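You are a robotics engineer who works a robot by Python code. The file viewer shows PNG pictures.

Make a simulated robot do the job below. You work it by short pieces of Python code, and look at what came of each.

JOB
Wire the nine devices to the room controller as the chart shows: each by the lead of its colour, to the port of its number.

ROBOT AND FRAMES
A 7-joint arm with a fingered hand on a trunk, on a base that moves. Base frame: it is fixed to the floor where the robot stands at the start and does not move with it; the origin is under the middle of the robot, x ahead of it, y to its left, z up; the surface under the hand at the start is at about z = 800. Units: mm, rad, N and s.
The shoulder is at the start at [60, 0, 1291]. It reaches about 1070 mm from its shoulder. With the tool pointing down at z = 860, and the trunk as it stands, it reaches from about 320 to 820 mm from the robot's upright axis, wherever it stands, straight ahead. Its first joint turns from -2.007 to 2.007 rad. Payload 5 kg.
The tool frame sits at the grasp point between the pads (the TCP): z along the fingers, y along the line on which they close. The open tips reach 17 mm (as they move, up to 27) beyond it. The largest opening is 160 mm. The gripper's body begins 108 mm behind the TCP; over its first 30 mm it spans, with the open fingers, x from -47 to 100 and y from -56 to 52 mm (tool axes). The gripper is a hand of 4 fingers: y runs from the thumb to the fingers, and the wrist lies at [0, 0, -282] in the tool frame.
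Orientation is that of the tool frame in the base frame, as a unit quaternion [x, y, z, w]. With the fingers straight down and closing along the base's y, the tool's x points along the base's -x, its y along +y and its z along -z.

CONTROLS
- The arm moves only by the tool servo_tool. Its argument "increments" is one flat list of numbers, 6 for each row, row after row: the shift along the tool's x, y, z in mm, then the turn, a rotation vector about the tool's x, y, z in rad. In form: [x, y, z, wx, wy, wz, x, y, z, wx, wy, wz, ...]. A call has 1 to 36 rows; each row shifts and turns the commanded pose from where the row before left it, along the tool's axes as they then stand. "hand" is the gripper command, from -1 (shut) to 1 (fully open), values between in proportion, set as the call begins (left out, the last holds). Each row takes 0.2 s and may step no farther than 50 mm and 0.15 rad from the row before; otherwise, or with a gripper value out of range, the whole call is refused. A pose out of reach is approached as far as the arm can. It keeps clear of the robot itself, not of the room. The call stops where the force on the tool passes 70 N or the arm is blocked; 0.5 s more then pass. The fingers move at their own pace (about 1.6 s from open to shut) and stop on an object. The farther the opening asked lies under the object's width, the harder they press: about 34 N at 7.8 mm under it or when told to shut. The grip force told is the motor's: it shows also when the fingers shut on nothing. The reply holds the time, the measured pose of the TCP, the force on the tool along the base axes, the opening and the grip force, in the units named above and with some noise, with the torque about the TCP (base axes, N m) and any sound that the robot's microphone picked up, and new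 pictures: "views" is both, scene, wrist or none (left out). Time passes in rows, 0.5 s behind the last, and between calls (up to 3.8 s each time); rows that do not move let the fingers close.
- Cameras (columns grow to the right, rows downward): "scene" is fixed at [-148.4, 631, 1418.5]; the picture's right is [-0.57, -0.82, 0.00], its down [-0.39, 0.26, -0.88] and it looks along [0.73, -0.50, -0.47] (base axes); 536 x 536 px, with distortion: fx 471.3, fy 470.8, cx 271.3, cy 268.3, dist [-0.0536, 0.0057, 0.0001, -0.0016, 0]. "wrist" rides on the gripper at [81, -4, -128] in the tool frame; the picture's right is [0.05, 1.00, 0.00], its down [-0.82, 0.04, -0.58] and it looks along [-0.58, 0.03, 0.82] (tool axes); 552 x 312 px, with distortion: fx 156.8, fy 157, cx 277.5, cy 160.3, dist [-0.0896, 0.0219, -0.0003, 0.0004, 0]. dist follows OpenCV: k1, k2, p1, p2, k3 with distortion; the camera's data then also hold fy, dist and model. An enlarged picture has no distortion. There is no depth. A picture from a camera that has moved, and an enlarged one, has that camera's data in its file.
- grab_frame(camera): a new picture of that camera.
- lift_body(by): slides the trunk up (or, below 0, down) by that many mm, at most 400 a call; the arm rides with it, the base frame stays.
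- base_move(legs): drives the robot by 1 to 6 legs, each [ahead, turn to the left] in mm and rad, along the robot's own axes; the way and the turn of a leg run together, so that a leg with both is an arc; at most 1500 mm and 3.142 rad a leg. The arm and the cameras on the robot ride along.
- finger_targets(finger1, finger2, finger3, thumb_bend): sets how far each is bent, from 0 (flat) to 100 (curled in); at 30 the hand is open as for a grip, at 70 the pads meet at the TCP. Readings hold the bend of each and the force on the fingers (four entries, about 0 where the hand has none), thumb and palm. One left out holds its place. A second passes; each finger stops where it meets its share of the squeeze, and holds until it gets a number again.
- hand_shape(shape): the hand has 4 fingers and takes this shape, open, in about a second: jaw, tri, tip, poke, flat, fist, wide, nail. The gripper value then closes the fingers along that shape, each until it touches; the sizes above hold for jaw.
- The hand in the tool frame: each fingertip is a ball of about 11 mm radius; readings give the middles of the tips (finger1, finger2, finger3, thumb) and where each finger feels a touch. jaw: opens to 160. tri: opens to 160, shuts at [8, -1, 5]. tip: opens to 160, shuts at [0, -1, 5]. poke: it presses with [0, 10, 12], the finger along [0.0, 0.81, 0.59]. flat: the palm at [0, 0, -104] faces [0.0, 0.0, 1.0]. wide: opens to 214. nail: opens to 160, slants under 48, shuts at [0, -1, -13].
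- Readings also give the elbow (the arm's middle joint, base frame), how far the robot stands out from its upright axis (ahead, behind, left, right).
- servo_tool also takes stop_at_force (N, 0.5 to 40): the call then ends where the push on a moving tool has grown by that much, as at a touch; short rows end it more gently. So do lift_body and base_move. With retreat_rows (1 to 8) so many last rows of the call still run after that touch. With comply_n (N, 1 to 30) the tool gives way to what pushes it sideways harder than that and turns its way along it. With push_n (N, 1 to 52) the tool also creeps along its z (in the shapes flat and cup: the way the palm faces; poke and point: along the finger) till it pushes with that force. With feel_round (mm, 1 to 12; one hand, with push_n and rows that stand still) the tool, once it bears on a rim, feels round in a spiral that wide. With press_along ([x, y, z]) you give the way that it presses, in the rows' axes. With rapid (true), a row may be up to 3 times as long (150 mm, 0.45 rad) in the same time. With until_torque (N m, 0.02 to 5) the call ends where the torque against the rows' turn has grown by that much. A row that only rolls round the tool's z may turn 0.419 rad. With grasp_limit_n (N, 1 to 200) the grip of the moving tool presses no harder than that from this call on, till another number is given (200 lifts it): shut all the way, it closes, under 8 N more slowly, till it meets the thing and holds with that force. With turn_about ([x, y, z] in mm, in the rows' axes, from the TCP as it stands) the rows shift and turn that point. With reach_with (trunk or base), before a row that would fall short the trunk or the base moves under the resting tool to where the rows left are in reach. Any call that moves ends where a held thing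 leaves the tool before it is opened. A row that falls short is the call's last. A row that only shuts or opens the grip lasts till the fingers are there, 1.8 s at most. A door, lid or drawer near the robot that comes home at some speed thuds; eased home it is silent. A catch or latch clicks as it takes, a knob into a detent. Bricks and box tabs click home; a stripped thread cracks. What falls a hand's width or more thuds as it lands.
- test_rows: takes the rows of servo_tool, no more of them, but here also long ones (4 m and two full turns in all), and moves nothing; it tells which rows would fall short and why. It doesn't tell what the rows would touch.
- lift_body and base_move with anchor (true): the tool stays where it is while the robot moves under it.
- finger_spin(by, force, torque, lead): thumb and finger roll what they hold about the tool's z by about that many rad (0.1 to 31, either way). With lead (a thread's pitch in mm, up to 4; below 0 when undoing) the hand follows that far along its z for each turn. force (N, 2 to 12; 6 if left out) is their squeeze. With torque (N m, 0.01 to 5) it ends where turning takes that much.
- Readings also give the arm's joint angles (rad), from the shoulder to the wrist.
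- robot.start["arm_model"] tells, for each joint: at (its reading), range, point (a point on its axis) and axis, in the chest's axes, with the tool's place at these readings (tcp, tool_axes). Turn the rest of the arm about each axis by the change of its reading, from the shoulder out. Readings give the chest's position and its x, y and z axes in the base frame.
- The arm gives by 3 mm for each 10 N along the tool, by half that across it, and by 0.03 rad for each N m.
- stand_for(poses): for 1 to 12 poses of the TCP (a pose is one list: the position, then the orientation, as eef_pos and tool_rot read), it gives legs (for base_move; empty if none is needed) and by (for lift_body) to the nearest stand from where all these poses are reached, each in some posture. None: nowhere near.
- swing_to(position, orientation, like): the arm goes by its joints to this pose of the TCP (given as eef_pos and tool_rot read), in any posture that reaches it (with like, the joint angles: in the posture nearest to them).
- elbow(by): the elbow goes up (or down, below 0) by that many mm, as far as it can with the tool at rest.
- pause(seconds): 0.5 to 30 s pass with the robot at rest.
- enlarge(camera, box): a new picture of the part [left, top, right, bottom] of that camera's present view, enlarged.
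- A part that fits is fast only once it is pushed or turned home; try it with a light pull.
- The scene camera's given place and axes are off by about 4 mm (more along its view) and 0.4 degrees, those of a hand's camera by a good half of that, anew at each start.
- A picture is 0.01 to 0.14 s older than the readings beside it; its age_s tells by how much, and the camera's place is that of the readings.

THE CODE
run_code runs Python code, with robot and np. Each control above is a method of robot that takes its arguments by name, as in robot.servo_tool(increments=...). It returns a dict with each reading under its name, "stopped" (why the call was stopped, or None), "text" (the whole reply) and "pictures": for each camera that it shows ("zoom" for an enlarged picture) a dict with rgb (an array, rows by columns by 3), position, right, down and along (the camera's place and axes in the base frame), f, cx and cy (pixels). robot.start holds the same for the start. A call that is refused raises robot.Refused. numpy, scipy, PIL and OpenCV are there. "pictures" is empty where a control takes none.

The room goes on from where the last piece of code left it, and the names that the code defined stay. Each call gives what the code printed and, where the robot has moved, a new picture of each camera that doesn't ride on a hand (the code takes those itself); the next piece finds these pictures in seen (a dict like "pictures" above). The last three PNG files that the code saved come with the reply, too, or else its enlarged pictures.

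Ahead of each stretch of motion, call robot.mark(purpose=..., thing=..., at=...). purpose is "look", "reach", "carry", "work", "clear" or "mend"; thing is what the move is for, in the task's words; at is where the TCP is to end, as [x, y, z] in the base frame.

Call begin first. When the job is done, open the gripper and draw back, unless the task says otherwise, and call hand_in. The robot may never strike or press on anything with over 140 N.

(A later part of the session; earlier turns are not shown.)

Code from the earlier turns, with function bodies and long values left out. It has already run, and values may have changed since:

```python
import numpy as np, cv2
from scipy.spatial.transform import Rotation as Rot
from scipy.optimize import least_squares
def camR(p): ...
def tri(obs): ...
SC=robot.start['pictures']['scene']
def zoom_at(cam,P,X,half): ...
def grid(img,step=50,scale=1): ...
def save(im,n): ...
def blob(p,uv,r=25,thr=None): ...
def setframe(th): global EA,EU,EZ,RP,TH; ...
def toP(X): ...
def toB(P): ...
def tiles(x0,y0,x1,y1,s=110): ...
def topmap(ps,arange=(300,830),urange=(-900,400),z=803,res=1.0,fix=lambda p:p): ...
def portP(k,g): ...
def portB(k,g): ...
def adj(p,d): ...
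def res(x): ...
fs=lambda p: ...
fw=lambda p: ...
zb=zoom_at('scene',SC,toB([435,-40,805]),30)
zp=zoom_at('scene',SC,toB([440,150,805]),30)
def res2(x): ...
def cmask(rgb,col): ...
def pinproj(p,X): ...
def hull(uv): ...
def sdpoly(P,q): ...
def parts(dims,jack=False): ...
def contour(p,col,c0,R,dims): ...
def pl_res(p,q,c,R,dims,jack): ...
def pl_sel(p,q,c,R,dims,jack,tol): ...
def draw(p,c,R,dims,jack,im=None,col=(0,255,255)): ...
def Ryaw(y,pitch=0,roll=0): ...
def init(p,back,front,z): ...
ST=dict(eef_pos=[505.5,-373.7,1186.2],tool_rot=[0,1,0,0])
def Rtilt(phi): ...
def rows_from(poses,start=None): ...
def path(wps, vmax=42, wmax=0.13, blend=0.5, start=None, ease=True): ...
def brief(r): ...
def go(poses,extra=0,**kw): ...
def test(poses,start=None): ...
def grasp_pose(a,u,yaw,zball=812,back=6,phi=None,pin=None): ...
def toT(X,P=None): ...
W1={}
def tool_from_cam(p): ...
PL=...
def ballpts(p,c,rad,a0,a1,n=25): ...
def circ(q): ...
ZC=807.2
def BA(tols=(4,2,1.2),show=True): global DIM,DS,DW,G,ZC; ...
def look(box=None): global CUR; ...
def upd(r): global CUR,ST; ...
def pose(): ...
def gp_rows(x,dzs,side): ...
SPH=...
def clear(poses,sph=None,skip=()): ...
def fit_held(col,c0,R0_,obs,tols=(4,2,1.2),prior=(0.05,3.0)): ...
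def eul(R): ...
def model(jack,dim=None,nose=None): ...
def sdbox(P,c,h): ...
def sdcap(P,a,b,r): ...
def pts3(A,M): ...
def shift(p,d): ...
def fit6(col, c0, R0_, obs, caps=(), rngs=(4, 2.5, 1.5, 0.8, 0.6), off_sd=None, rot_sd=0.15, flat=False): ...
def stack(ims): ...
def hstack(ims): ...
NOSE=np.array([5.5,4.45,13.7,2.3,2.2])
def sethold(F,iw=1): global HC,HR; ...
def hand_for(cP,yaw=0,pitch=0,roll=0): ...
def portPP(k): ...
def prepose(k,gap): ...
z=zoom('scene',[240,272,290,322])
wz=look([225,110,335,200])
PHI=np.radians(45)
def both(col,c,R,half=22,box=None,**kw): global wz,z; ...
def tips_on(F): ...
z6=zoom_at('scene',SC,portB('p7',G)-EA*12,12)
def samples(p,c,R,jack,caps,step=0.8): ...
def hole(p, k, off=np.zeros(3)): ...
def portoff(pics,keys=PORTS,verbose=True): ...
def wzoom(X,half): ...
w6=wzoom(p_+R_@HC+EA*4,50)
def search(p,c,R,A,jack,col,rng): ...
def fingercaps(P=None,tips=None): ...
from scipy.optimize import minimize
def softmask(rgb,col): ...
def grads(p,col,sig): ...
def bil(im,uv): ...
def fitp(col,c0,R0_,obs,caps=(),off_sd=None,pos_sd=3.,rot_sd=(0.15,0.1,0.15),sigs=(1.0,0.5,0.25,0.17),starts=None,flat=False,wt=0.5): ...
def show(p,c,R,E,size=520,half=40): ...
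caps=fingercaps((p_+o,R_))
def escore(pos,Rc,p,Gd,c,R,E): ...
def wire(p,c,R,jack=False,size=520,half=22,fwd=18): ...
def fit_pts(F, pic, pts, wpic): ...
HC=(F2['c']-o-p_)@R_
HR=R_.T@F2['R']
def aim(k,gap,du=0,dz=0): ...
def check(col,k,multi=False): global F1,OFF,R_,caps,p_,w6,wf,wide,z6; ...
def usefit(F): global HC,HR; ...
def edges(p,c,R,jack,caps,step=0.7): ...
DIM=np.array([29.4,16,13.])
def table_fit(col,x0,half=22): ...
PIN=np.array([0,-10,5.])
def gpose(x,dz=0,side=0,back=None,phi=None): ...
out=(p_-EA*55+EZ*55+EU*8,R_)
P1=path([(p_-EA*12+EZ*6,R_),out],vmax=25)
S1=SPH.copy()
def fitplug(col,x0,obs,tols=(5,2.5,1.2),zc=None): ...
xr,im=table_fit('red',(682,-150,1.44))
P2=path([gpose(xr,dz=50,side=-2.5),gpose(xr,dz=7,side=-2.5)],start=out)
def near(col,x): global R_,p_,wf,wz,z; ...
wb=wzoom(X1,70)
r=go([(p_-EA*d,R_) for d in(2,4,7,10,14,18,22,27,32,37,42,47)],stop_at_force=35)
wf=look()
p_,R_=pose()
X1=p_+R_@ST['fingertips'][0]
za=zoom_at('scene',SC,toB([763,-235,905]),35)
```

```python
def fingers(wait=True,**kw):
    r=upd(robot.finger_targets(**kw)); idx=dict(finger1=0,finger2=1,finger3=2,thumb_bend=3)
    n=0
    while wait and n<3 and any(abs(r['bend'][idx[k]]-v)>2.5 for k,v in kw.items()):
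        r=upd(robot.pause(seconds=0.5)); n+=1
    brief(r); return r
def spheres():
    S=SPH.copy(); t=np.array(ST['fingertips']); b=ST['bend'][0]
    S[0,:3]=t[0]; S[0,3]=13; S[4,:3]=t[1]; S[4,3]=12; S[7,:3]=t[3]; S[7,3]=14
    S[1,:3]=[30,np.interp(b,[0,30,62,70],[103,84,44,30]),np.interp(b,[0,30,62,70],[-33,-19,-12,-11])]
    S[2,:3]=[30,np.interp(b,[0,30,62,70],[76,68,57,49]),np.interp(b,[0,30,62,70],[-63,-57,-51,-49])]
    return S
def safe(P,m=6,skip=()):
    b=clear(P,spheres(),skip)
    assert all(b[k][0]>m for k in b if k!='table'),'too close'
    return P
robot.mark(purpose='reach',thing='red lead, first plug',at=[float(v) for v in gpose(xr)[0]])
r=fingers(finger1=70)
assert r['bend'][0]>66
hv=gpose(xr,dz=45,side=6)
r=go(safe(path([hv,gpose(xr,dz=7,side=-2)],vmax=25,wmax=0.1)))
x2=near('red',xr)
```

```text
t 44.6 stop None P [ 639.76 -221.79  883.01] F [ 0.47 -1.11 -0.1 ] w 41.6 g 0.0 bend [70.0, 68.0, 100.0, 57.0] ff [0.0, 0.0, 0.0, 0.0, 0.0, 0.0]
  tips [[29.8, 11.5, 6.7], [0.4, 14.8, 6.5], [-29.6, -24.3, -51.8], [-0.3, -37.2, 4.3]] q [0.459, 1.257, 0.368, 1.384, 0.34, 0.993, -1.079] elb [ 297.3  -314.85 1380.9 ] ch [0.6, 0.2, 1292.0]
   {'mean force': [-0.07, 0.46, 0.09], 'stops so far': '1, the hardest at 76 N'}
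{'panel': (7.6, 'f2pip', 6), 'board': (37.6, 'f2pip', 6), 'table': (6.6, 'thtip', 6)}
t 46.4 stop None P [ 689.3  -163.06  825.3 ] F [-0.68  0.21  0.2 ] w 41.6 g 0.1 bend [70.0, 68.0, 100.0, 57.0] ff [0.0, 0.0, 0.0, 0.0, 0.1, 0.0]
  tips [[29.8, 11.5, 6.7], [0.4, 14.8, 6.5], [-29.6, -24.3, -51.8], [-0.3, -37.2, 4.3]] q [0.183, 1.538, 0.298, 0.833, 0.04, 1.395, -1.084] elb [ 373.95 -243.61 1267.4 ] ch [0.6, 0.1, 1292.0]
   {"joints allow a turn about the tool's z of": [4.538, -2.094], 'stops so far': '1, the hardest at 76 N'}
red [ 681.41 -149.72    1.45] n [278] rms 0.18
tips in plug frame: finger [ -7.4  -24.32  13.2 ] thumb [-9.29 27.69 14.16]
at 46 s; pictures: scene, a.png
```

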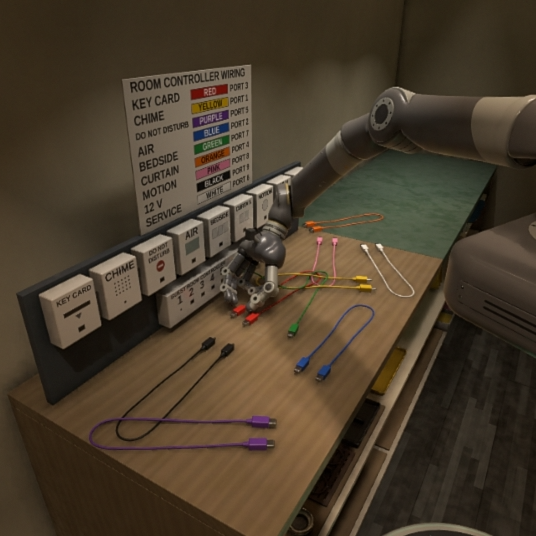

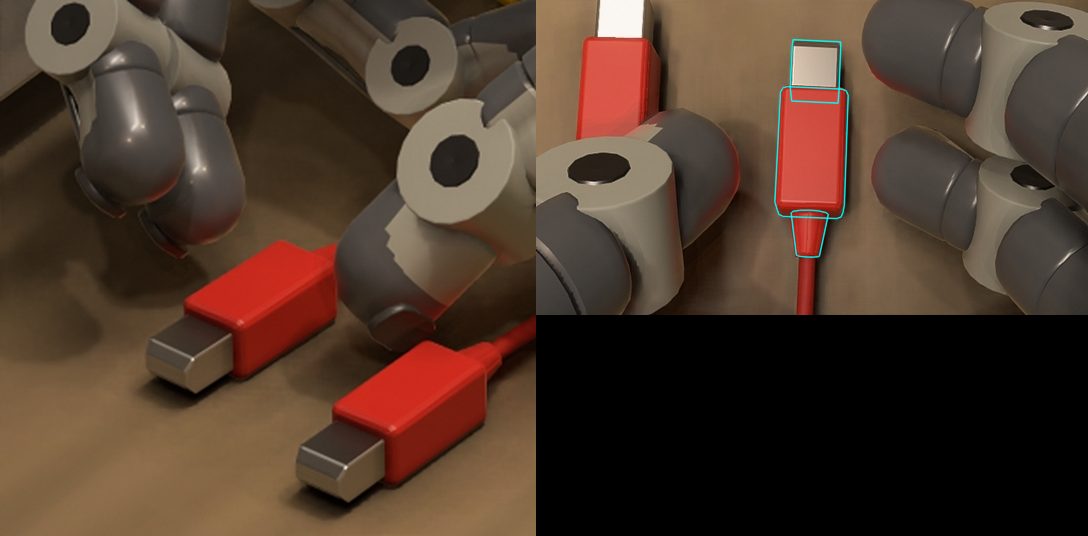

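```python
def tipsP(x):
    c=toB([x[0],x[1],ZC]); R=Ryaw(x[2]); p_,R_=pose()
    return (p_+R_@ST['fingertips'][1]-c)@R,(p_+R_@ST['fingertips'][3]-c)@R
def touchdown(x,thumb_y=23.8,back=8.0,force=4):
    p_,R_=pose(); f,t=tipsP(x); R=Ryaw(x[2]); d=R[:,0]*(-back-(f[0]+t[0])/2)+R[:,1]*(thumb_y-t[1]); Rn=R@Rtilt(PHI)
    h=t[2]-8.0; ds=[h*0.35,h*0.65,h-1,h,h+1,h+2,h+3]; ks=[0.6,1,1,1,1,1,1]
    piv=p_+R_@PIN
    return go([(piv+d*k-EZ*z_-Rn@PIN,Rn) for z_,k in zip(ds,ks)],stop_at_force=force)
def heldfit(col,c,R,scene=True,**kw):
    global wf,p_,R_,w6,z6,caps
    wf=look(); p_,R_=pose(); w6=wzoom(c+R[:,0]*3,52); z6=zoom_at('scene',SC,c+R[:,0]*6,16); caps=fingercaps()
    obs=[fs(z6),fw(w6)] if scene else [fw(w6)]
    F=fitp(col,c,R,obs,caps,off_sd=[0.01,1.3] if scene else None,**kw)
    if not scene: F['offs']=np.zeros((2,3))
    print('plug',toP(F['c']),'ypr',eul(F['R']),'off',toP(F['offs'][1]),F['n'],F['q']); tips_on(F); save(hstack(F['ims']),'a.png'); return F
r=touchdown(x2)
x3=near('red',x2); print('z',[round((p_+R_@t)[2],1) for t in ST['fingertips']])
r=fingers(wait=False,finger2=88,thumb_bend=88)
R_=pose()[1]; f,t=np.array(ST['fingertips'][1]),np.array(ST['fingertips'][3]); ymid=(f[1]+t[1])/2+0.7
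c0=toB([x3[0],x3[1],ZC+1]); c0=c0+R_[:,1]*(ymid-toT(c0)[1])
F=heldfit('red',c0,Ryaw(x3[2]),starts=[np.zeros(6),np.r_[0,0,0,.12,0,.12]])
```

```text
t 48.1 stop None P [ 696.15 -163.67  818.7 ] F [0.22 0.23 2.6 ] w 41.7 g 0.9 bend [70.0, 68.0, 100.0, 57.0] ff [0.1, 0.1, 0.1, 0.0, 2.6, 0.0]
  tips [[29.8, 11.5, 6.7], [0.4, 14.8, 6.5], [-29.6, -24.3, -51.8], [-0.3, -37.2, 4.3]] q [0.168, 1.581, 0.293, 0.754, 0.021, 1.436, -1.089] elb [ 376.57 -241.09 1248.6 ] ch [0.5, 0.2, 1292.1]
   {'touch': [None, None, None, [-8.3, -41.7, 17.3]], "joints allow a turn about the tool's z of": [4.538, -2.094], 'stops so far': '1, the hardest at 76 N'}
red [ 682.64 -149.53    1.43] n [297] rms 0.26
tips in plug frame: finger [ -6.93 -30.07   6.59] thumb [-9.96 21.89  7.59]
z [np.float64(835.1), np.float64(814.4), np.float64(834.2), np.float64(815.4)]
t 49.3 stop None P [ 695.06 -165.26  819.67] F [-1.79 -1.7   7.1 ] w 38.1 g 12.1 bend [70.0, 75.0, 100.0, 63.0] ff [0.0, 9.7, 0.0, 0.0, 14.5, 0.0]
  tips [[29.8, 11.5, 6.7], [0.2, -0.7, -0.9], [-29.6, -24.3, -51.8], [0.4, -32.4, 6.4]] q [0.166, 1.581, 0.29, 0.747, 0.017, 1.45, -1.087] elb [ 376.57 -241.09 1248.6 ] ch [-0.9, -1.0, 1291.3]
   {'mean force': [-0.65, -0.96, 5.57], 'touch': [None, [0.4, -6.0, 8.9], None, [-3.8, -27.8, 12.2]], 'stops so far': '1, the hardest at 76 N'}
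plug [ 681.76 -149.65  808.22] ypr [75.34 -0.22 -1.7 ] off [-1.46  0.91 -1.51] [139, 142] [0.62, 0.68]
tips in plug frame: finger [-11.77 -14.87  10.33] thumb [-10.81  17.42   6.46]
at 49 s; pictures: scene, a.png
```

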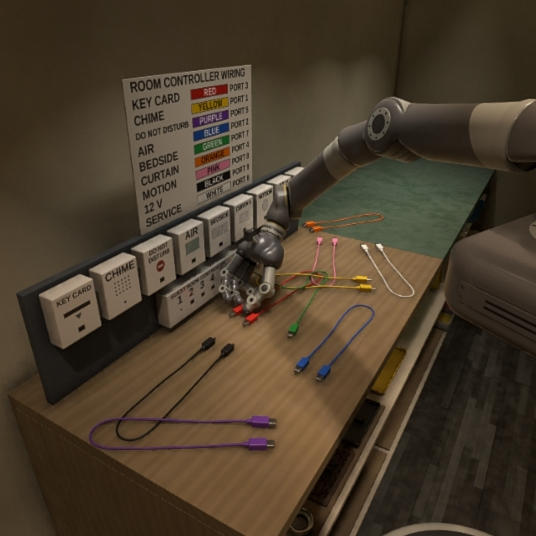

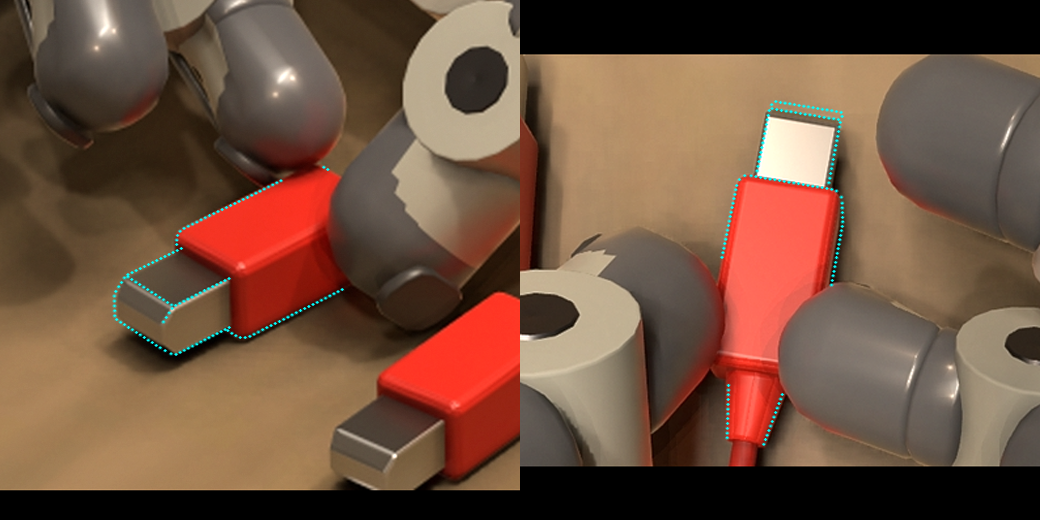

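```python
robot.mark(purpose='mend',thing='red lead, first plug, new grip',at=[float(v) for v in pose()[0]+Ryaw(1.4)[:,1]*12])
r=fingers(wait=False,finger2=66,thumb_bend=56)
p_,R_=pose()
r=go([(p_+EZ*4,R_),(p_+EZ*11+Ryaw(1.4)[:,1]*5,R_),(p_+EZ*12+Ryaw(1.4)[:,1]*8,R_)])
r=fingers(finger2=66,thumb_bend=63)
x2=near('red',(682,-150,1.33))
```

```text
t 50.6 stop None P [ 693.23 -164.06  819.16] F [-2.02  0.4   5.9 ] w 50.3 g 3.2 bend [70.0, 67.0, 100.0, 56.0] ff [0.1, 0.0, 0.0, 0.1, 6.0, 0.0]
  tips [[29.8, 11.5, 6.7], [0.1, 16.0, 6.6], [-29.6, -24.3, -51.8], [-0.3, -47.2, 7.6]] q [0.166, 1.581, 0.291, 0.75, 0.017, 1.447, -1.087] elb [ 376.57 -241.09 1248.6 ] ch [-0.8, -0.8, 1291.3]
   {'mean force': [-0.32, -0.6, 4.59], 'touch': [None, None, None, [-7.0, -54.3, 20.5]], 'stops so far': '1, the hardest at 76 N'}
t 51.8 stop None P [ 688.03 -162.23  830.48] F [-0.55  0.7   0.3 ] w 45.8 g 0.1 bend [70.0, 66.0, 100.0, 56.0] ff [0.0, 0.1, 0.0, 0.0, 0.0, 0.1]
  tips [[29.8, 11.5, 6.7], [1.0, 17.8, 6.5], [-29.6, -24.3, -51.8], [0.3, -42.0, 4.4]] q [0.188, 1.522, 0.3, 0.859, 0.038, 1.388, -1.087] elb [ 373.68 -247.47 1270.9 ] ch [0.3, 0.1, 1290.6]
   {"joints allow a turn about the tool's z of": [4.538, -2.094], 'stops so far': '1, the hardest at 76 N'}
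t 52.7 stop None P [ 688.43 -162.17  830.19] F [ 0.24 -0.89 -0.9 ] w 33.4 g 0.1 bend [70.0, 66.0, 100.0, 63.0] ff [0.1, 0.1, 0.1, 0.0, 0.0, 0.1]
  tips [[29.8, 11.5, 6.7], [1.0, 17.8, 6.5], [-29.6, -24.3, -51.8], [0.1, -26.8, 4.4]] q [0.187, 1.524, 0.3, 0.853, 0.038, 1.389, -1.087] elb [ 373.68 -247.47 1270.9 ] ch [0.2, 0.0, 1290.6]
   {'mean force': [0.02, -0.12, -0.12], 'stops so far': '1, the hardest at 76 N'}
red [ 682.   -148.06    1.35] n [102] rms 0.60
tips in plug frame: finger [ -5.33 -26.57  18.52] thumb [-11.81  17.61  19.28]
at 53 s; pictures: scene, a.png
```

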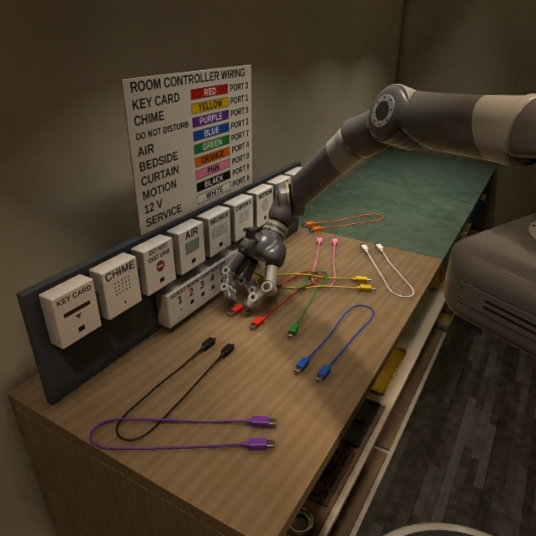

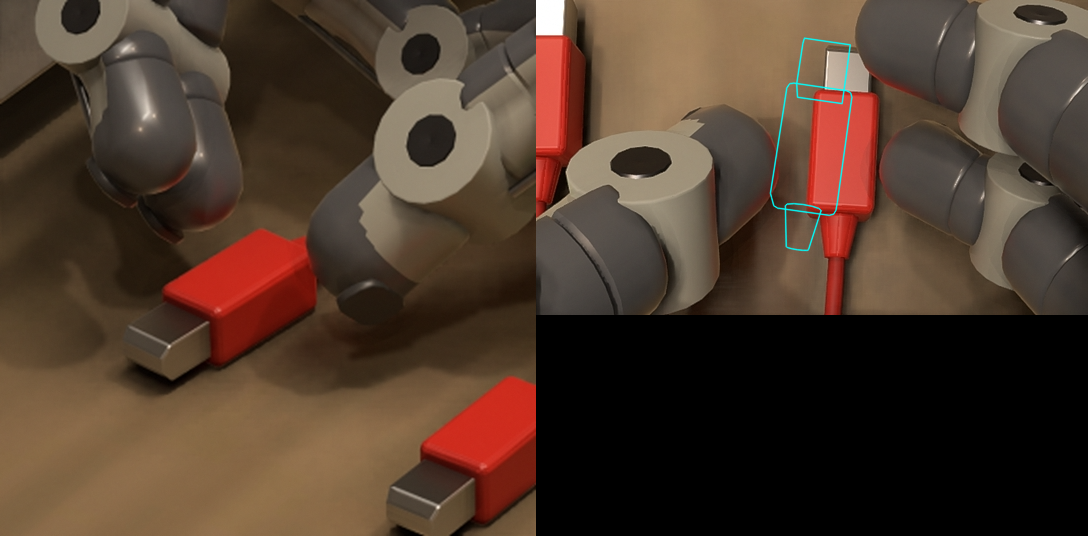

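```python
def near(col,x,tols=(9,5,2.5,1.2)):
    global wf,wz,p_,R_,z
    wf=look(); p_,R_=pose(); c=toB([x[0],x[1],ZC]); wz=wzoom(c,60); z=zoom_at('scene',SC,c,22)
    xx=fitplug(col,x,[fw(wz)],tols=tols); c=toB([xx[0],xx[1],ZC]); R=Ryaw(xx[2])
    print('tips in plug frame: finger',(p_+R_@ST['fingertips'][1]-c)@R,'thumb',(p_+R_@ST['fingertips'][3]-c)@R)
    save(hstack([z['rgb'],draw(fw(wz),c,R,DIM,col in('yellow','black'))]),'a.png'); return xx
x2=near('red',(689,-149,1.42))
PIN=np.array([0,-3.5,5.])
def touchdown(x,thumb_y=23.6,back=7.0,force=3):
    p_,R_=pose(); R=Ryaw(x[2]); Rn=R@Rtilt(PHI); piv=p_+R_@PIN; pn=piv-Rn@PIN; c=toB([x[0],x[1],ZC])
    f,t=[(pn+Rn@ST['fingertips'][i]-c)@R for i in(1,3)]; d=R[:,0]*(-back-(f[0]+t[0])/2)+R[:,1]*(thumb_y-t[1])
    h=t[2]-7.6; ds=[h*0.25,h*0.5,h*0.75,h-1,h,h+1,h+2,h+3]; ks=[0.7,1,1,1,1,1,1,1]
    if h<8: ds=[h*0.3,h*0.6]+ds[3:]; ks=ks[:7]
    return go([(pn+d*k-EZ*z_,Rn) for z_,k in zip(ds,ks)],stop_at_force=force)
r=touchdown(x2)
x3=near('red',x2); print('z',[round((p_+R_@t)[2],1) for t in ST['fingertips']])
```

```text
red [ 689.56 -150.35    1.43] n [275] rms 0.20
tips in plug frame: finger [ -6.18 -18.27  18.52] thumb [-9.23 26.28 19.28]
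t 54.5 stop stopped in row 6: the force on the tool changed by as much as was asked; the commanded pose now lies on the row's line, as far along as the tool got P [ 691.43 -160.89  819.25] F [-0.06 -1.3   0.4 ] w 32.1 g 0.3 bend [70.0, 66.0, 100.0, 63.0] ff [0.0, 0.1, 0.0, 0.1, 0.2, 0.0]
  tips [[29.8, 11.5, 6.7], [1.0, 17.8, 6.5], [-29.6, -24.3, -51.8], [0.0, -24.8, 2.7]] q [0.185, 1.545, 0.302, 0.84, 0.052, 1.368, -1.072] elb [ 373.02 -243.95 1264.8 ] ch [0.3, 0.1, 1290.6]
   {"joints allow a turn about the tool's z of": [4.538, -2.269], 'stops so far': '1, the hardest at 76 N', 'stopped in row 6': "the force on the tool changed by as much as was asked; the commanded pose now lies on the row's line, as far along as the tool got"}
red [ 689.79 -150.03    1.42] n [292] rms 0.22
tips in plug frame: finger [ -5.09 -21.01   7.57] thumb [-8.7  21.57  9.49]
z [np.float64(835.7), np.float64(815.4), np.float64(834.7), np.float64(817.3)]
at 54 s; pictures: scene, a.png
```

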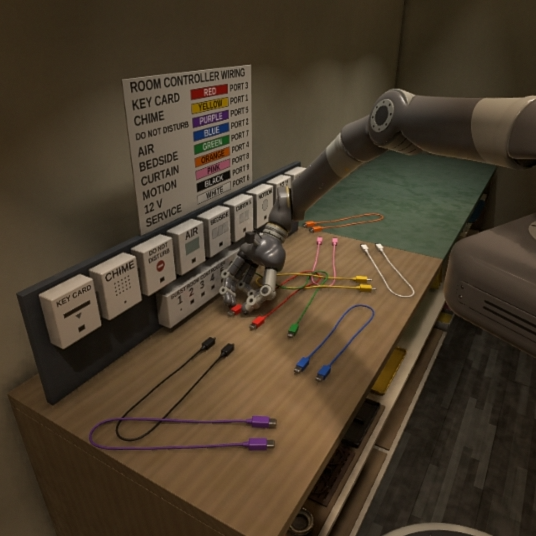

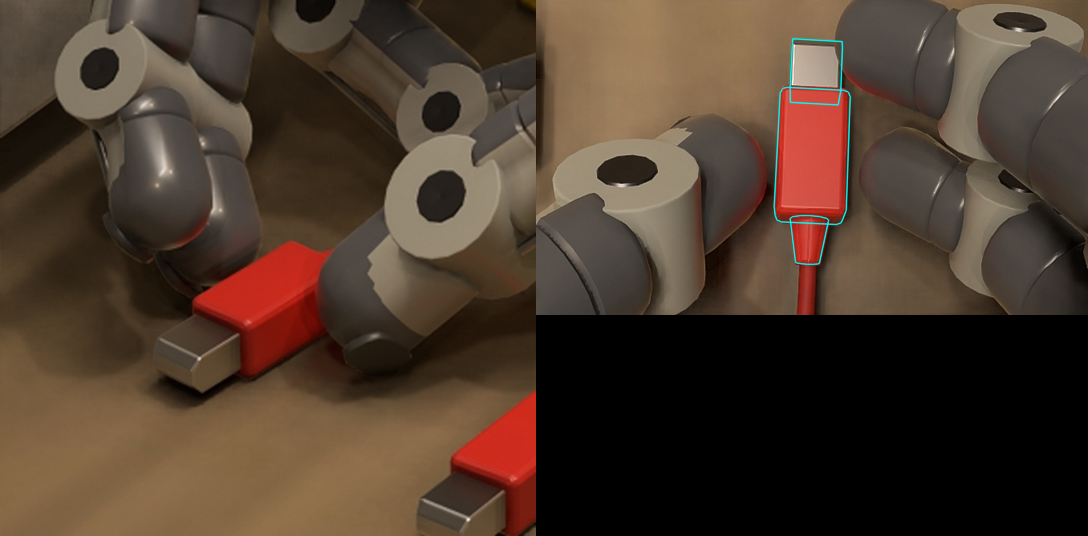

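```python
p_,R_=pose()
r=go([(p_-EZ*1.5,R_)])
r=fingers(wait=False,finger2=90,thumb_bend=69)
def guess(x,dz=1):
    R_=pose()[1]; f,t=np.array(ST['fingertips'][1]),np.array(ST['fingertips'][3]); ymid=(f[1]+t[1])/2+0.7
    c0=toB([x[0],x[1],ZC+dz]); return c0+R_[:,1]*(ymid-toT(c0)[1])
RST=[np.zeros(6),np.r_[0,0,0,.15,0,.15],np.r_[0,0,0,-.15,0,-.15]]
F=heldfit('red',guess(x3),Ryaw(x3[2]),starts=RST)
```

```text
t 55.2 stop None P [ 691.77 -161.13  819.58] F [-1.22 -1.42  3.  ] w 32.5 g 1.8 bend [70.0, 66.0, 100.0, 63.0] ff [0.0, 0.0, 0.0, 0.0, 3.3, 0.0]
  tips [[29.8, 11.5, 6.7], [1.0, 17.8, 6.5], [-29.6, -24.3, -51.8], [0.1, -26.7, 4.1]] q [0.185, 1.546, 0.302, 0.836, 0.052, 1.37, -1.072] elb [ 373.02 -243.95 1264.8 ] ch [0.1, 0.0, 1290.7]
   {'touch': [None, None, None, [-8.0, -28.9, 19.3]], "joints allow a turn about the tool's z of": [4.538, -2.269], 'stops so far': '1, the hardest at 76 N'}
t 56.3 stop None P [ 689.86 -162.55  821.31] F [-2.49 -2.47  7.8 ] w 31.1 g 14.5 bend [70.0, 71.0, 100.0, 68.0] ff [0.0, 10.8, 0.0, 0.1, 18.1, 0.0]
  tips [[29.8, 11.5, 6.7], [0.2, 9.4, 4.2], [-29.6, -24.3, -51.8], [0.1, -23.5, 8.3]] q [0.185, 1.546, 0.298, 0.831, 0.049, 1.382, -1.072] elb [ 373.02 -243.95 1264.8 ] ch [-1.0, -1.2, 1292.5]
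   {'mean force': [-0.55, -1.43, 6.07], 'touch': [None, [-0.5, 2.2, 7.1], None, [-4.7, -19.6, 12.2]], 'stops so far': '1, the hardest at 76 N'}
plug [ 685.81 -151.33  811.04] ypr [ 67.47   0.26 -15.83] off [-1.99  0.54 -1.13] [135, 138] [0.6, 0.54]
tips in plug frame: finger [ -3.77 -15.5    2.12] thumb [-9.11 16.64  8.26]
at 56 s; pictures: scene, a.png
```

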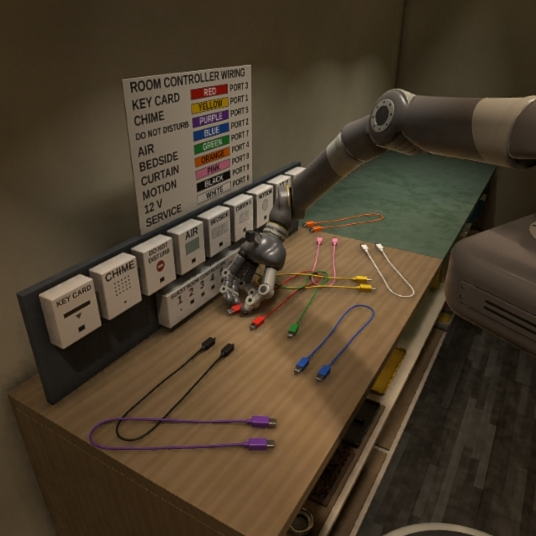

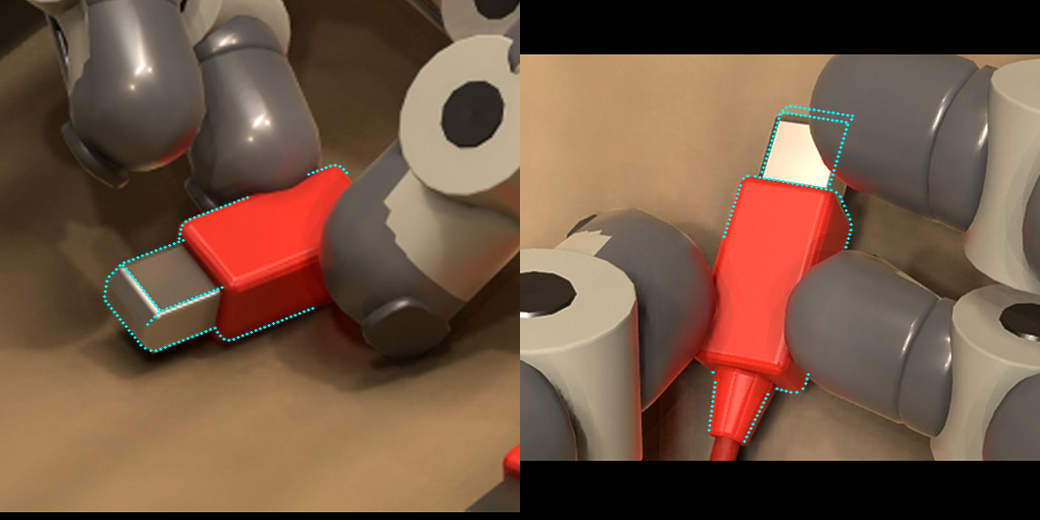

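```python
r=fingers(wait=False,thumb_bend=95)
F=heldfit('red',guess(x3,3),Ryaw(x3[2]),starts=RST)
```

```text
t 57.2 stop None P [ 691.11 -160.51  818.46] F [-0.1   0.27  3.3 ] w 25.6 g 22.1 bend [70.0, 67.0, 100.0, 68.0] ff [0.1, 20.8, 0.0, 0.1, 23.4, 0.1]
  tips [[29.8, 11.5, 6.7], [0.9, 16.7, 5.8], [-29.6, -24.3, -51.8], [0.5, -15.3, 4.6]] q [0.185, 1.546, 0.3, 0.836, 0.052, 1.372, -1.072] elb [ 373.02 -243.95 1264.8 ] ch [-0.5, -0.8, 1292.4]
   {'mean force': [-1.41, -1.26, 5.22], 'touch': [None, [-0.7, 9.4, 6.3], None, [-1.8, -7.7, 6.3]], 'stops so far': '1, the hardest at 76 N'}
plug [ 691.13 -150.59  809.07] ypr [82.6  -0.3  -2.33] off [-2.27  0.41 -1.41] [125, 140] [0.59, 0.6]
tips in plug frame: finger [ -5.23 -15.91   3.91] thumb [-5.84 16.05  5.77]
at 57 s; pictures: scene, a.png
```

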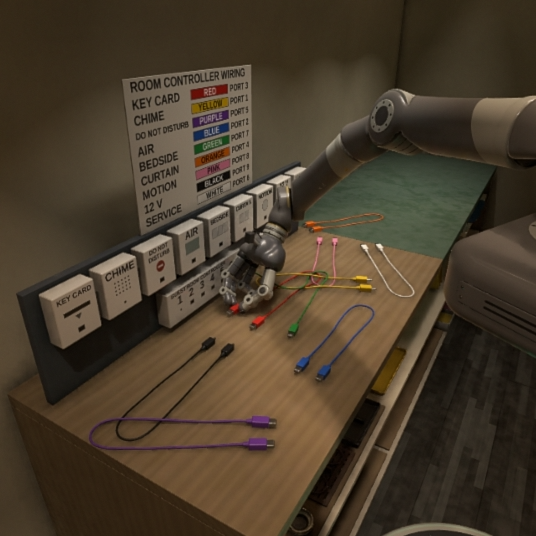

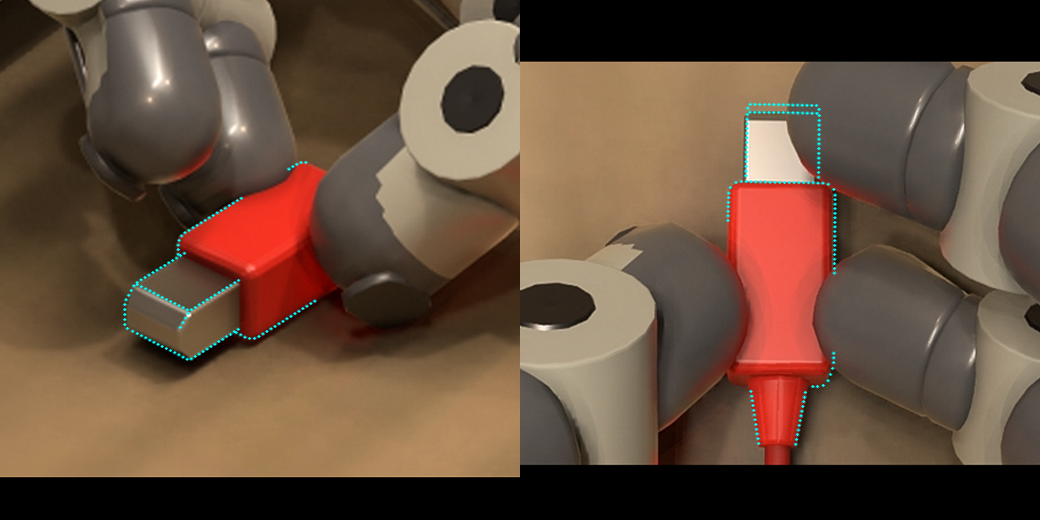

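```python
def grads(p,col,sig):
    g=np.sqrt(p['rgb'].astype(np.float32)+10)*0.2; g=cv2.GaussianBlur(g,(0,0),sig); sm=max(sig,2.0); m=cv2.GaussianBlur(softmask(p['rgb'],col),(0,0),sm)*(sm/sig); a=np.dstack([g,m])
    k=sig*2.5/8; return np.dstack([cv2.Sobel(a,cv2.CV_32F,1,0)*k,cv2.Sobel(a,cv2.CV_32F,0,1)*k])
def escore(pos,Rc,p,Gd,c,R,E):
    X,T_,K=E
    if not len(X): return np.zeros(0)
    q=(c+X@R.T-pos)@Rc.T; t=T_@R.T@Rc.T; xy=q[:,:2]/q[:,2:]; uv=xy*p['f']+[p['cx'],p['cy']]; e=t[:,:2]-xy*t[:,2:]; e/=np.linalg.norm(e,axis=1,keepdims=True)+1e-9
    g=bil(Gd,uv); d=g[:,:4]*e[:,1:]-g[:,4:]*e[:,:1]; mag=np.sqrt((d[:,:3]**2).mean(1)); gate=np.tanh(-d[:,3]*2.0)
    return np.where(K<2,gate*(0.5+1.2*np.tanh(mag/0.45)),np.tanh(mag/0.4))
CAL=[('purple',PL['purple1'][1],fs(zp)),('purple',PL['purple2'][1],fs(zp)),('blue',PL['blue1'][1],fs(zb)),('blue',PL['blue2'][1],fs(zb)),('blue',PL['blue1'][1],fw(W1['C'])),('blue',PL['blue2'][1],fw(W1['C'])),('green',PL['green1'][1],fw(W1['A'])),('red',x3,fw(wz))]
def scan(name,idx,vals):
    global DIM,NOSE
    arr=DIM if name=='D' else NOSE; v0=arr[idx]; out=[]
    for v in vals:
        arr[idx]=v; tot=[]
        for (col,x,p),Gd in zip(CAL,CG):
            R=Ryaw(x[2]); c=toB([x[0],x[1],ZC]); E=edges(p,c,R,False,()); Rc=camR(p)
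            r=minimize(lambda w:-escore(p['position'],Rc,p,Gd,c+R[:,0]*w[0]+R[:,1]*w[1],R,E).mean()*100,np.zeros(2),method='Nelder-Mead',options=dict(xatol=.02,fatol=.02,initial_simplex=np.array([[0,0],[.4,0],[0,.4]]))); tot.append(-r.fun)
        out.append(tot)
    out=np.array(out); b=vals[out.sum(1).argmax()]; arr[idx]=b; print(name,idx,v0,'->',round(b,2),'each',vals[out.argmax(0)])
DIM=np.array([29.2,15.8,13.]); NOSE=np.array([5.4,4.4,13.0,2.2,2.2])
CAL=[(col,fitplug(col,x,[p],tols=(3,1.5)),p) for col,x,p in CAL]
CG=[grads(p,col,max(0.2/(np.linalg.norm(toB([x[0],x[1],ZC])-p['position'])/p['f']),0.7)) for col,x,p in CAL]
for it in range(2):
    scan('D',0,np.arange(28.2,30.4,.2)); scan('N',2,np.arange(12,14.2,.2)); scan('N',3,np.arange(1.6,3.4,.2)); scan('D',1,np.arange(15,16.5,.15)); scan('N',0,np.arange(4.9,5.8,.1))
    if it==0: scan('D',2,np.arange(12.2,13.8,.2)); scan('N',1,np.arange(3.9,4.9,.1)); scan('N',4,np.arange(1.4,3,.2))
print(DIM,NOSE)
F=heldfit('red',F['c'],F['R'],starts=[np.zeros(6),np.r_[-Ryaw(x3[2])[:,0],0,0,0]])
```

```text
purple [449.95 127.57  -2.67] n [338] rms 0.10
purple [427.96 171.94  -2.58] n [359] rms 0.09
blue [459.   -50.25   1.56] n [207] rms 0.12
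blue [411.1  -49.41   1.57] n [238] rms 0.37
blue [459.   -50.23   1.55] n [211] rms 0.19
blue [411.13 -49.24   1.55] n [216] rms 0.18
green [ 578.14 -131.79    1.68] n [193] rms 0.15
red [ 689.77 -150.16    1.42] n [294] rms 0.22
Traceback (most recent call last):
  File "code54", line 24, in <module>
    CG=[grads(p,col,max(0.2/(np.linalg.norm(toB([x[0],x[1],ZC])-p['position'])/p['f']),0.7)) for col,x,p in CAL]
        ~~~~~^^^^^^^^^^^^^^^^^^^^^^^^^^^^^^^^^^^^^^^^^^^^^^^^^^^^^^^^^^^^^^^^^^^^^^^^^^^^^^^
  File "code54", line 4, in grads
    k=sig*2.5/8; return np.dstack([cv2.Sobel(a,cv2.CV_32F,1,0)*k,cv2.Sobel(a,cv2.CV_32F,0,1)*k])
                                   ~~~~~~~~~^^^^^^^^^^^^^^^^^^
cv2.error: OpenCV(4.12.0) /io/opencv/modules/imgproc/src/filter.simd.hpp:3096: error: (-213:The function/feature is not implemented) Unsupported combination of buffer format (=30), and destination format (=29) in function 'getLinearColumnFilter'
at 57 s; pictures: none, as the robot has not moved
```

```python
def grads(p,col,sig):
    sig=float(sig); g=np.sqrt(p['rgb'].astype(np.float32)+10)*0.2; g=cv2.GaussianBlur(g,(0,0),sig); sm=max(sig,2.0); m=cv2.GaussianBlur(softmask(p['rgb'],col).astype(np.float32),(0,0),sm)*(sm/sig); a=np.dstack([g,m]).astype(np.float32)
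    k=sig*2.5/8; return np.dstack([cv2.Sobel(a,cv2.CV_32F,1,0)*k,cv2.Sobel(a,cv2.CV_32F,0,1)*k])
CG=[grads(p,col,max(0.2/(np.linalg.norm(toB([x[0],x[1],ZC])-p['position'])/p['f']),0.7)) for col,x,p in CAL]
for it in range(2):
    scan('D',0,np.arange(28.2,30.4,.2)); scan('N',2,np.arange(12,14.2,.2)); scan('N',3,np.arange(1.6,3.4,.2)); scan('D',1,np.arange(15,16.5,.15)); scan('N',0,np.arange(4.9,5.8,.1))
    if it==0: scan('D',2,np.arange(12.2,13.8,.2)); scan('N',1,np.arange(3.9,4.9,.1)); scan('N',4,np.arange(1.4,3,.2))
print(DIM,NOSE)
F=heldfit('red',F['c'],F['R'],starts=[np.zeros(6),np.r_[-Ryaw(x3[2])[:,0],0,0,0]])
```

```text
D 0 29.2 -> 30.0 each [29.8 30.  30.  30.2 29.8 29.8 30.  30. ]
N 2 13.0 -> 12.6 each [12.8 12.8 13.  13.  12.4 12.2 12.8 12.6]
N 3 2.2 -> 2.4 each [2.  2.2 1.8 1.8 2.6 1.6 2.2 2.4]
D 1 15.8 -> 16.05 each [15.9  15.9  16.05 16.2  15.9  15.9  16.05 16.05]
N 0 5.4 -> 5.5 each [5.5 5.5 5.7 5.4 5.7 5.7 5.2 5.3]
D 2 13.0 -> 13.0 each [12.8 12.8 13.2 13.4 13.2 13.2 13.4 13.4]
N 1 4.4 -> 4.3 each [4.4 4.4 4.2 4.2 4.4 4.4 4.5 4.5]
N 4 2.2 -> 2.2 each [2.2 1.6 2.2 2.  2.2 2.2 1.8 2. ]
D 0 29.999999999999993 -> 30.2 each [30.2 30.  30.2 30.2 29.6 29.6 30.2 30.2]
N 2 12.599999999999998 -> 12.6 each [12.8 12.8 13.  13.  12.4 12.4 12.6 12.8]
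N 3 2.4 -> 2.4 each [2.4 2.4 1.8 2.  1.6 1.6 2.2 2.4]
D 1 16.050000000000004 -> 16.05 each [15.9  15.9  15.9  16.05 15.9  15.9  16.05 16.05]
N 0 5.499999999999998 -> 5.6 each [5.6 5.6 5.7 5.4 5.7 5.7 5.2 5.3]
[30.2  16.05 13.  ] [ 5.6  4.3 12.6  2.4  2.2]
plug [ 691.58 -150.68  808.48] ypr [82.63 -0.49 -1.96] off [-1.88 -0.24  0.24] [119, 140] [0.64, 0.84]
tips in plug frame: finger [ -5.77 -15.97   6.28] thumb [-6.35 16.01  7.94]
at 57 s; pictures: a.png
```

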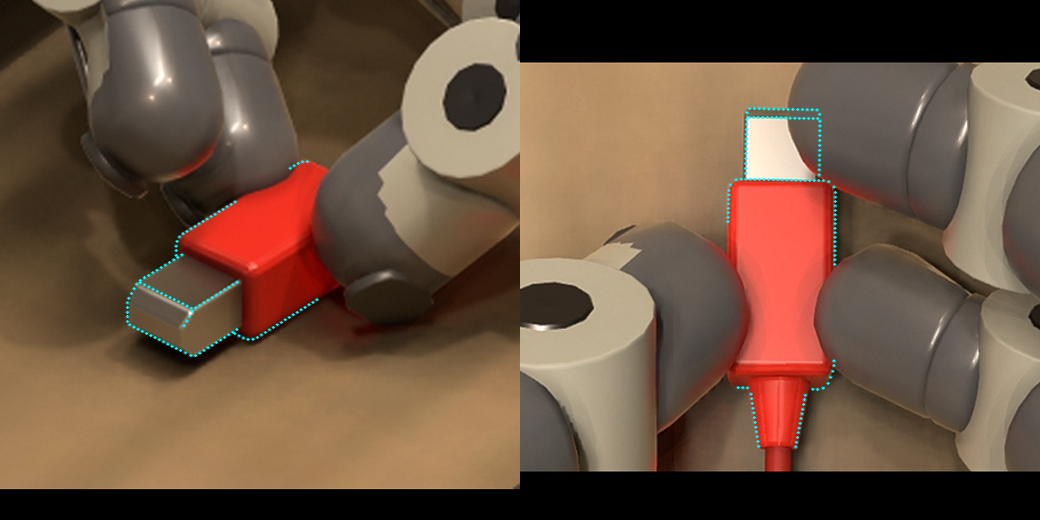

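```python
DIM=np.array([30.,16,13.]); NOSE=np.array([5.5,4.35,12.8,2.3,2.2])
r=upd(robot.pause(seconds=1.0)); brief(r)
F=heldfit('red',guess(x3,2),Ryaw(x3[2]),starts=RST)
```

```text
t 58.2 stop None P [ 691.17 -160.59  818.47] F [-0.68  0.21  2.9 ] w 25.6 g 22.1 bend [70.0, 67.0, 100.0, 68.0] ff [0.0, 20.6, 0.0, 0.0, 23.4, 0.1]
  tips [[29.8, 11.5, 6.7], [0.9, 16.7, 5.8], [-29.6, -24.3, -51.8], [0.5, -15.3, 4.6]] q [0.185, 1.546, 0.302, 0.838, 0.052, 1.37, -1.072] elb [ 373.02 -243.95 1264.8 ] ch [-0.5, -0.8, 1292.4]
   {'mean force': [-1.12, 0.02, 3.2], 'touch': [None, [0.1, 8.5, 6.0], None, [-2.7, -8.2, 7.8]], 'stops so far': '1, the hardest at 76 N'}
plug [ 691.47 -150.89  808.49] ypr [82.27 -0.44 -6.02] off [-2.23 -0.33  0.15] [124, 141] [0.67, 0.8]
tips in plug frame: finger [ -5.66 -16.21   5.06] thumb [-6.42 15.56  8.97]
at 58 s; pictures: scene, a.png
```

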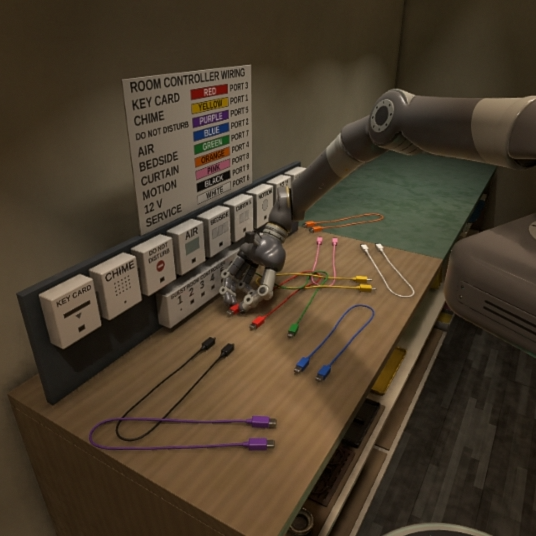

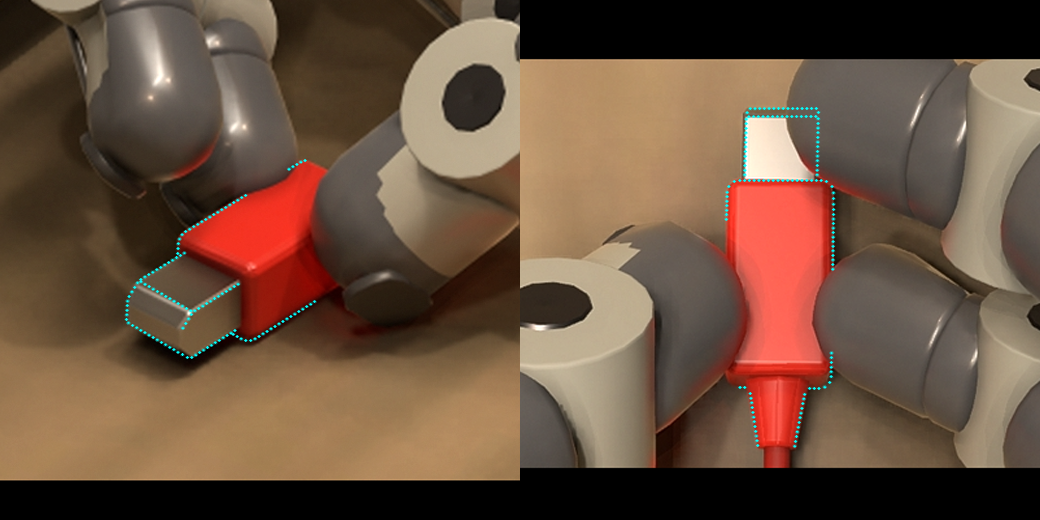

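```python
def circles(p,Cs,size=700,half=30,ctr=None):
    ctr=np.mean([c for c,r in Cs],0) if ctr is None else ctr; sc=np.linalg.norm(ctr-p['position'])/p['f']; uv0=pinproj(p,ctr[None])[0]; k=size/(2*half/sc)
    M=np.array([[k,0,size/2-k*uv0[0]],[0,k,size/2-k*uv0[1]]]); im=cv2.warpAffine(np.clip(p['rgb']*1.5,0,255).astype(np.uint8),M,(size,size),flags=cv2.INTER_CUBIC)
    for c,r in Cs:
        d=c-p['position']; d/=np.linalg.norm(d); a=np.cross(d,[0,0.1,1]); a/=np.linalg.norm(a); b=np.cross(d,a); an=np.linspace(0,2*np.pi,60)
        for x in pinproj(p,c+r*(np.cos(an)[:,None]*a+np.sin(an)[:,None]*b))*k+M[:,2]: cv2.circle(im,tuple(np.round(x*16).astype(int).tolist()),14,(0,255,255),-1,cv2.LINE_AA,4)
    return im
o=F['offs'][1]; Cs=[(p_+o+R_@ST['fingertips'][i],r_) for i,r_ in((1,11),(3,13),(0,11))]
z6b=zoom_at('scene',SC,Cs[0][0],20)
save(hstack([circles(fs(z6b),Cs,half=36),circles(shift(fw(w6),o),Cs,half=36)]),'a.png')
```

```text
at 58 s; pictures: a.png
```

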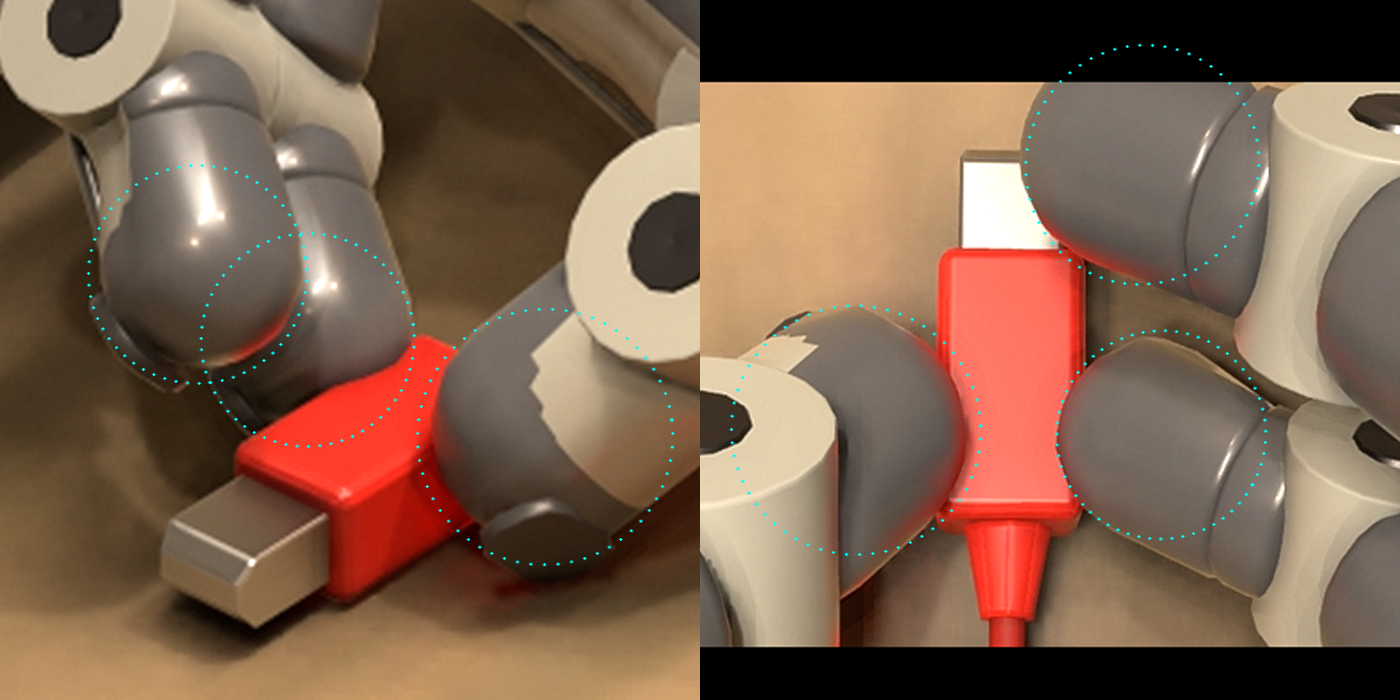

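```python
F=heldfit('red',guess(x3,1),Ryaw(x3[2])); sethold(F); p_,R_=pose()
def about(P,dc,dyaw,c):
    Rz=Rot.from_rotvec([0,0,dyaw]).as_matrix(); return c+dc+Rz@(P[0]-c),Rz@P[1]
c=p_+R_@HC; cP=toP(c); dyaw=np.radians(15-82.5); dc=toB([668-cP[0],-188-cP[1],0])
robot.mark(purpose='mend',thing='red lead, first plug, new grip',at=[float(v) for v in about((p_,R_),dc,dyaw,c)[0]])
Pc=safe(path([about((p_,R_),dc*0.25+EZ*4,dyaw*0.1,c),about((p_,R_),dc*0.95+EZ*4,dyaw*0.95,c),about((p_,R_),dc+EZ*0.5,dyaw,c)],wmax=0.14),m=2)
r=go(Pc)
p_,R_=pose(); F=heldfit('red',p_+R_@HC,R_@HR,scene=False,starts=RST)
```

```text
plug [ 691.74 -151.18  808.43] ypr [82.38 -0.   -2.79] off [-1.82 -0.58  0.03] [122, 138] [0.67, 0.82]
tips in plug frame: finger [ -5.69 -16.02   5.86] thumb [-6.4  15.93  7.96]
{'panel': (16.3, 'f1pip', 0), 'table': (1.1, 'thtip', 9)}
t 60.6 stop None P [ 655.41 -192.8   819.07] F [-0.03 -0.76  1.2 ] w 25.3 g 18.8 bend [70.0, 67.0, 100.0, 68.0] ff [0.1, 20.1, 0.0, 0.0, 18.8, 0.1]
  tips [[29.8, 11.5, 6.7], [0.2, 15.7, 6.1], [-29.6, -24.3, -51.8], [0.5, -15.3, 4.6]] q [0.965, 1.761, 1.04, 1.838, 0.777, -0.494, -0.707] elb [ 149.46 -390.8  1200.4 ] ch [-0.6, -0.7, 1292.3]
   {'touch': [None, [-0.6, 9.0, 5.8], None, [-2.1, -7.4, 6.1]], "joints allow a turn about the tool's z of": [0.349, -6.109], 'stops so far': '1, the hardest at 76 N'}
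plug [ 665.54 -191.07  809.2 ] ypr [16.18  8.89 -2.42] off [0. 0. 0.] [132] [0.7]
tips in plug frame: finger [ -7.09 -14.91   4.21] thumb [-7.07 16.04  6.49]
at 61 s; pictures: scene, a.png
```

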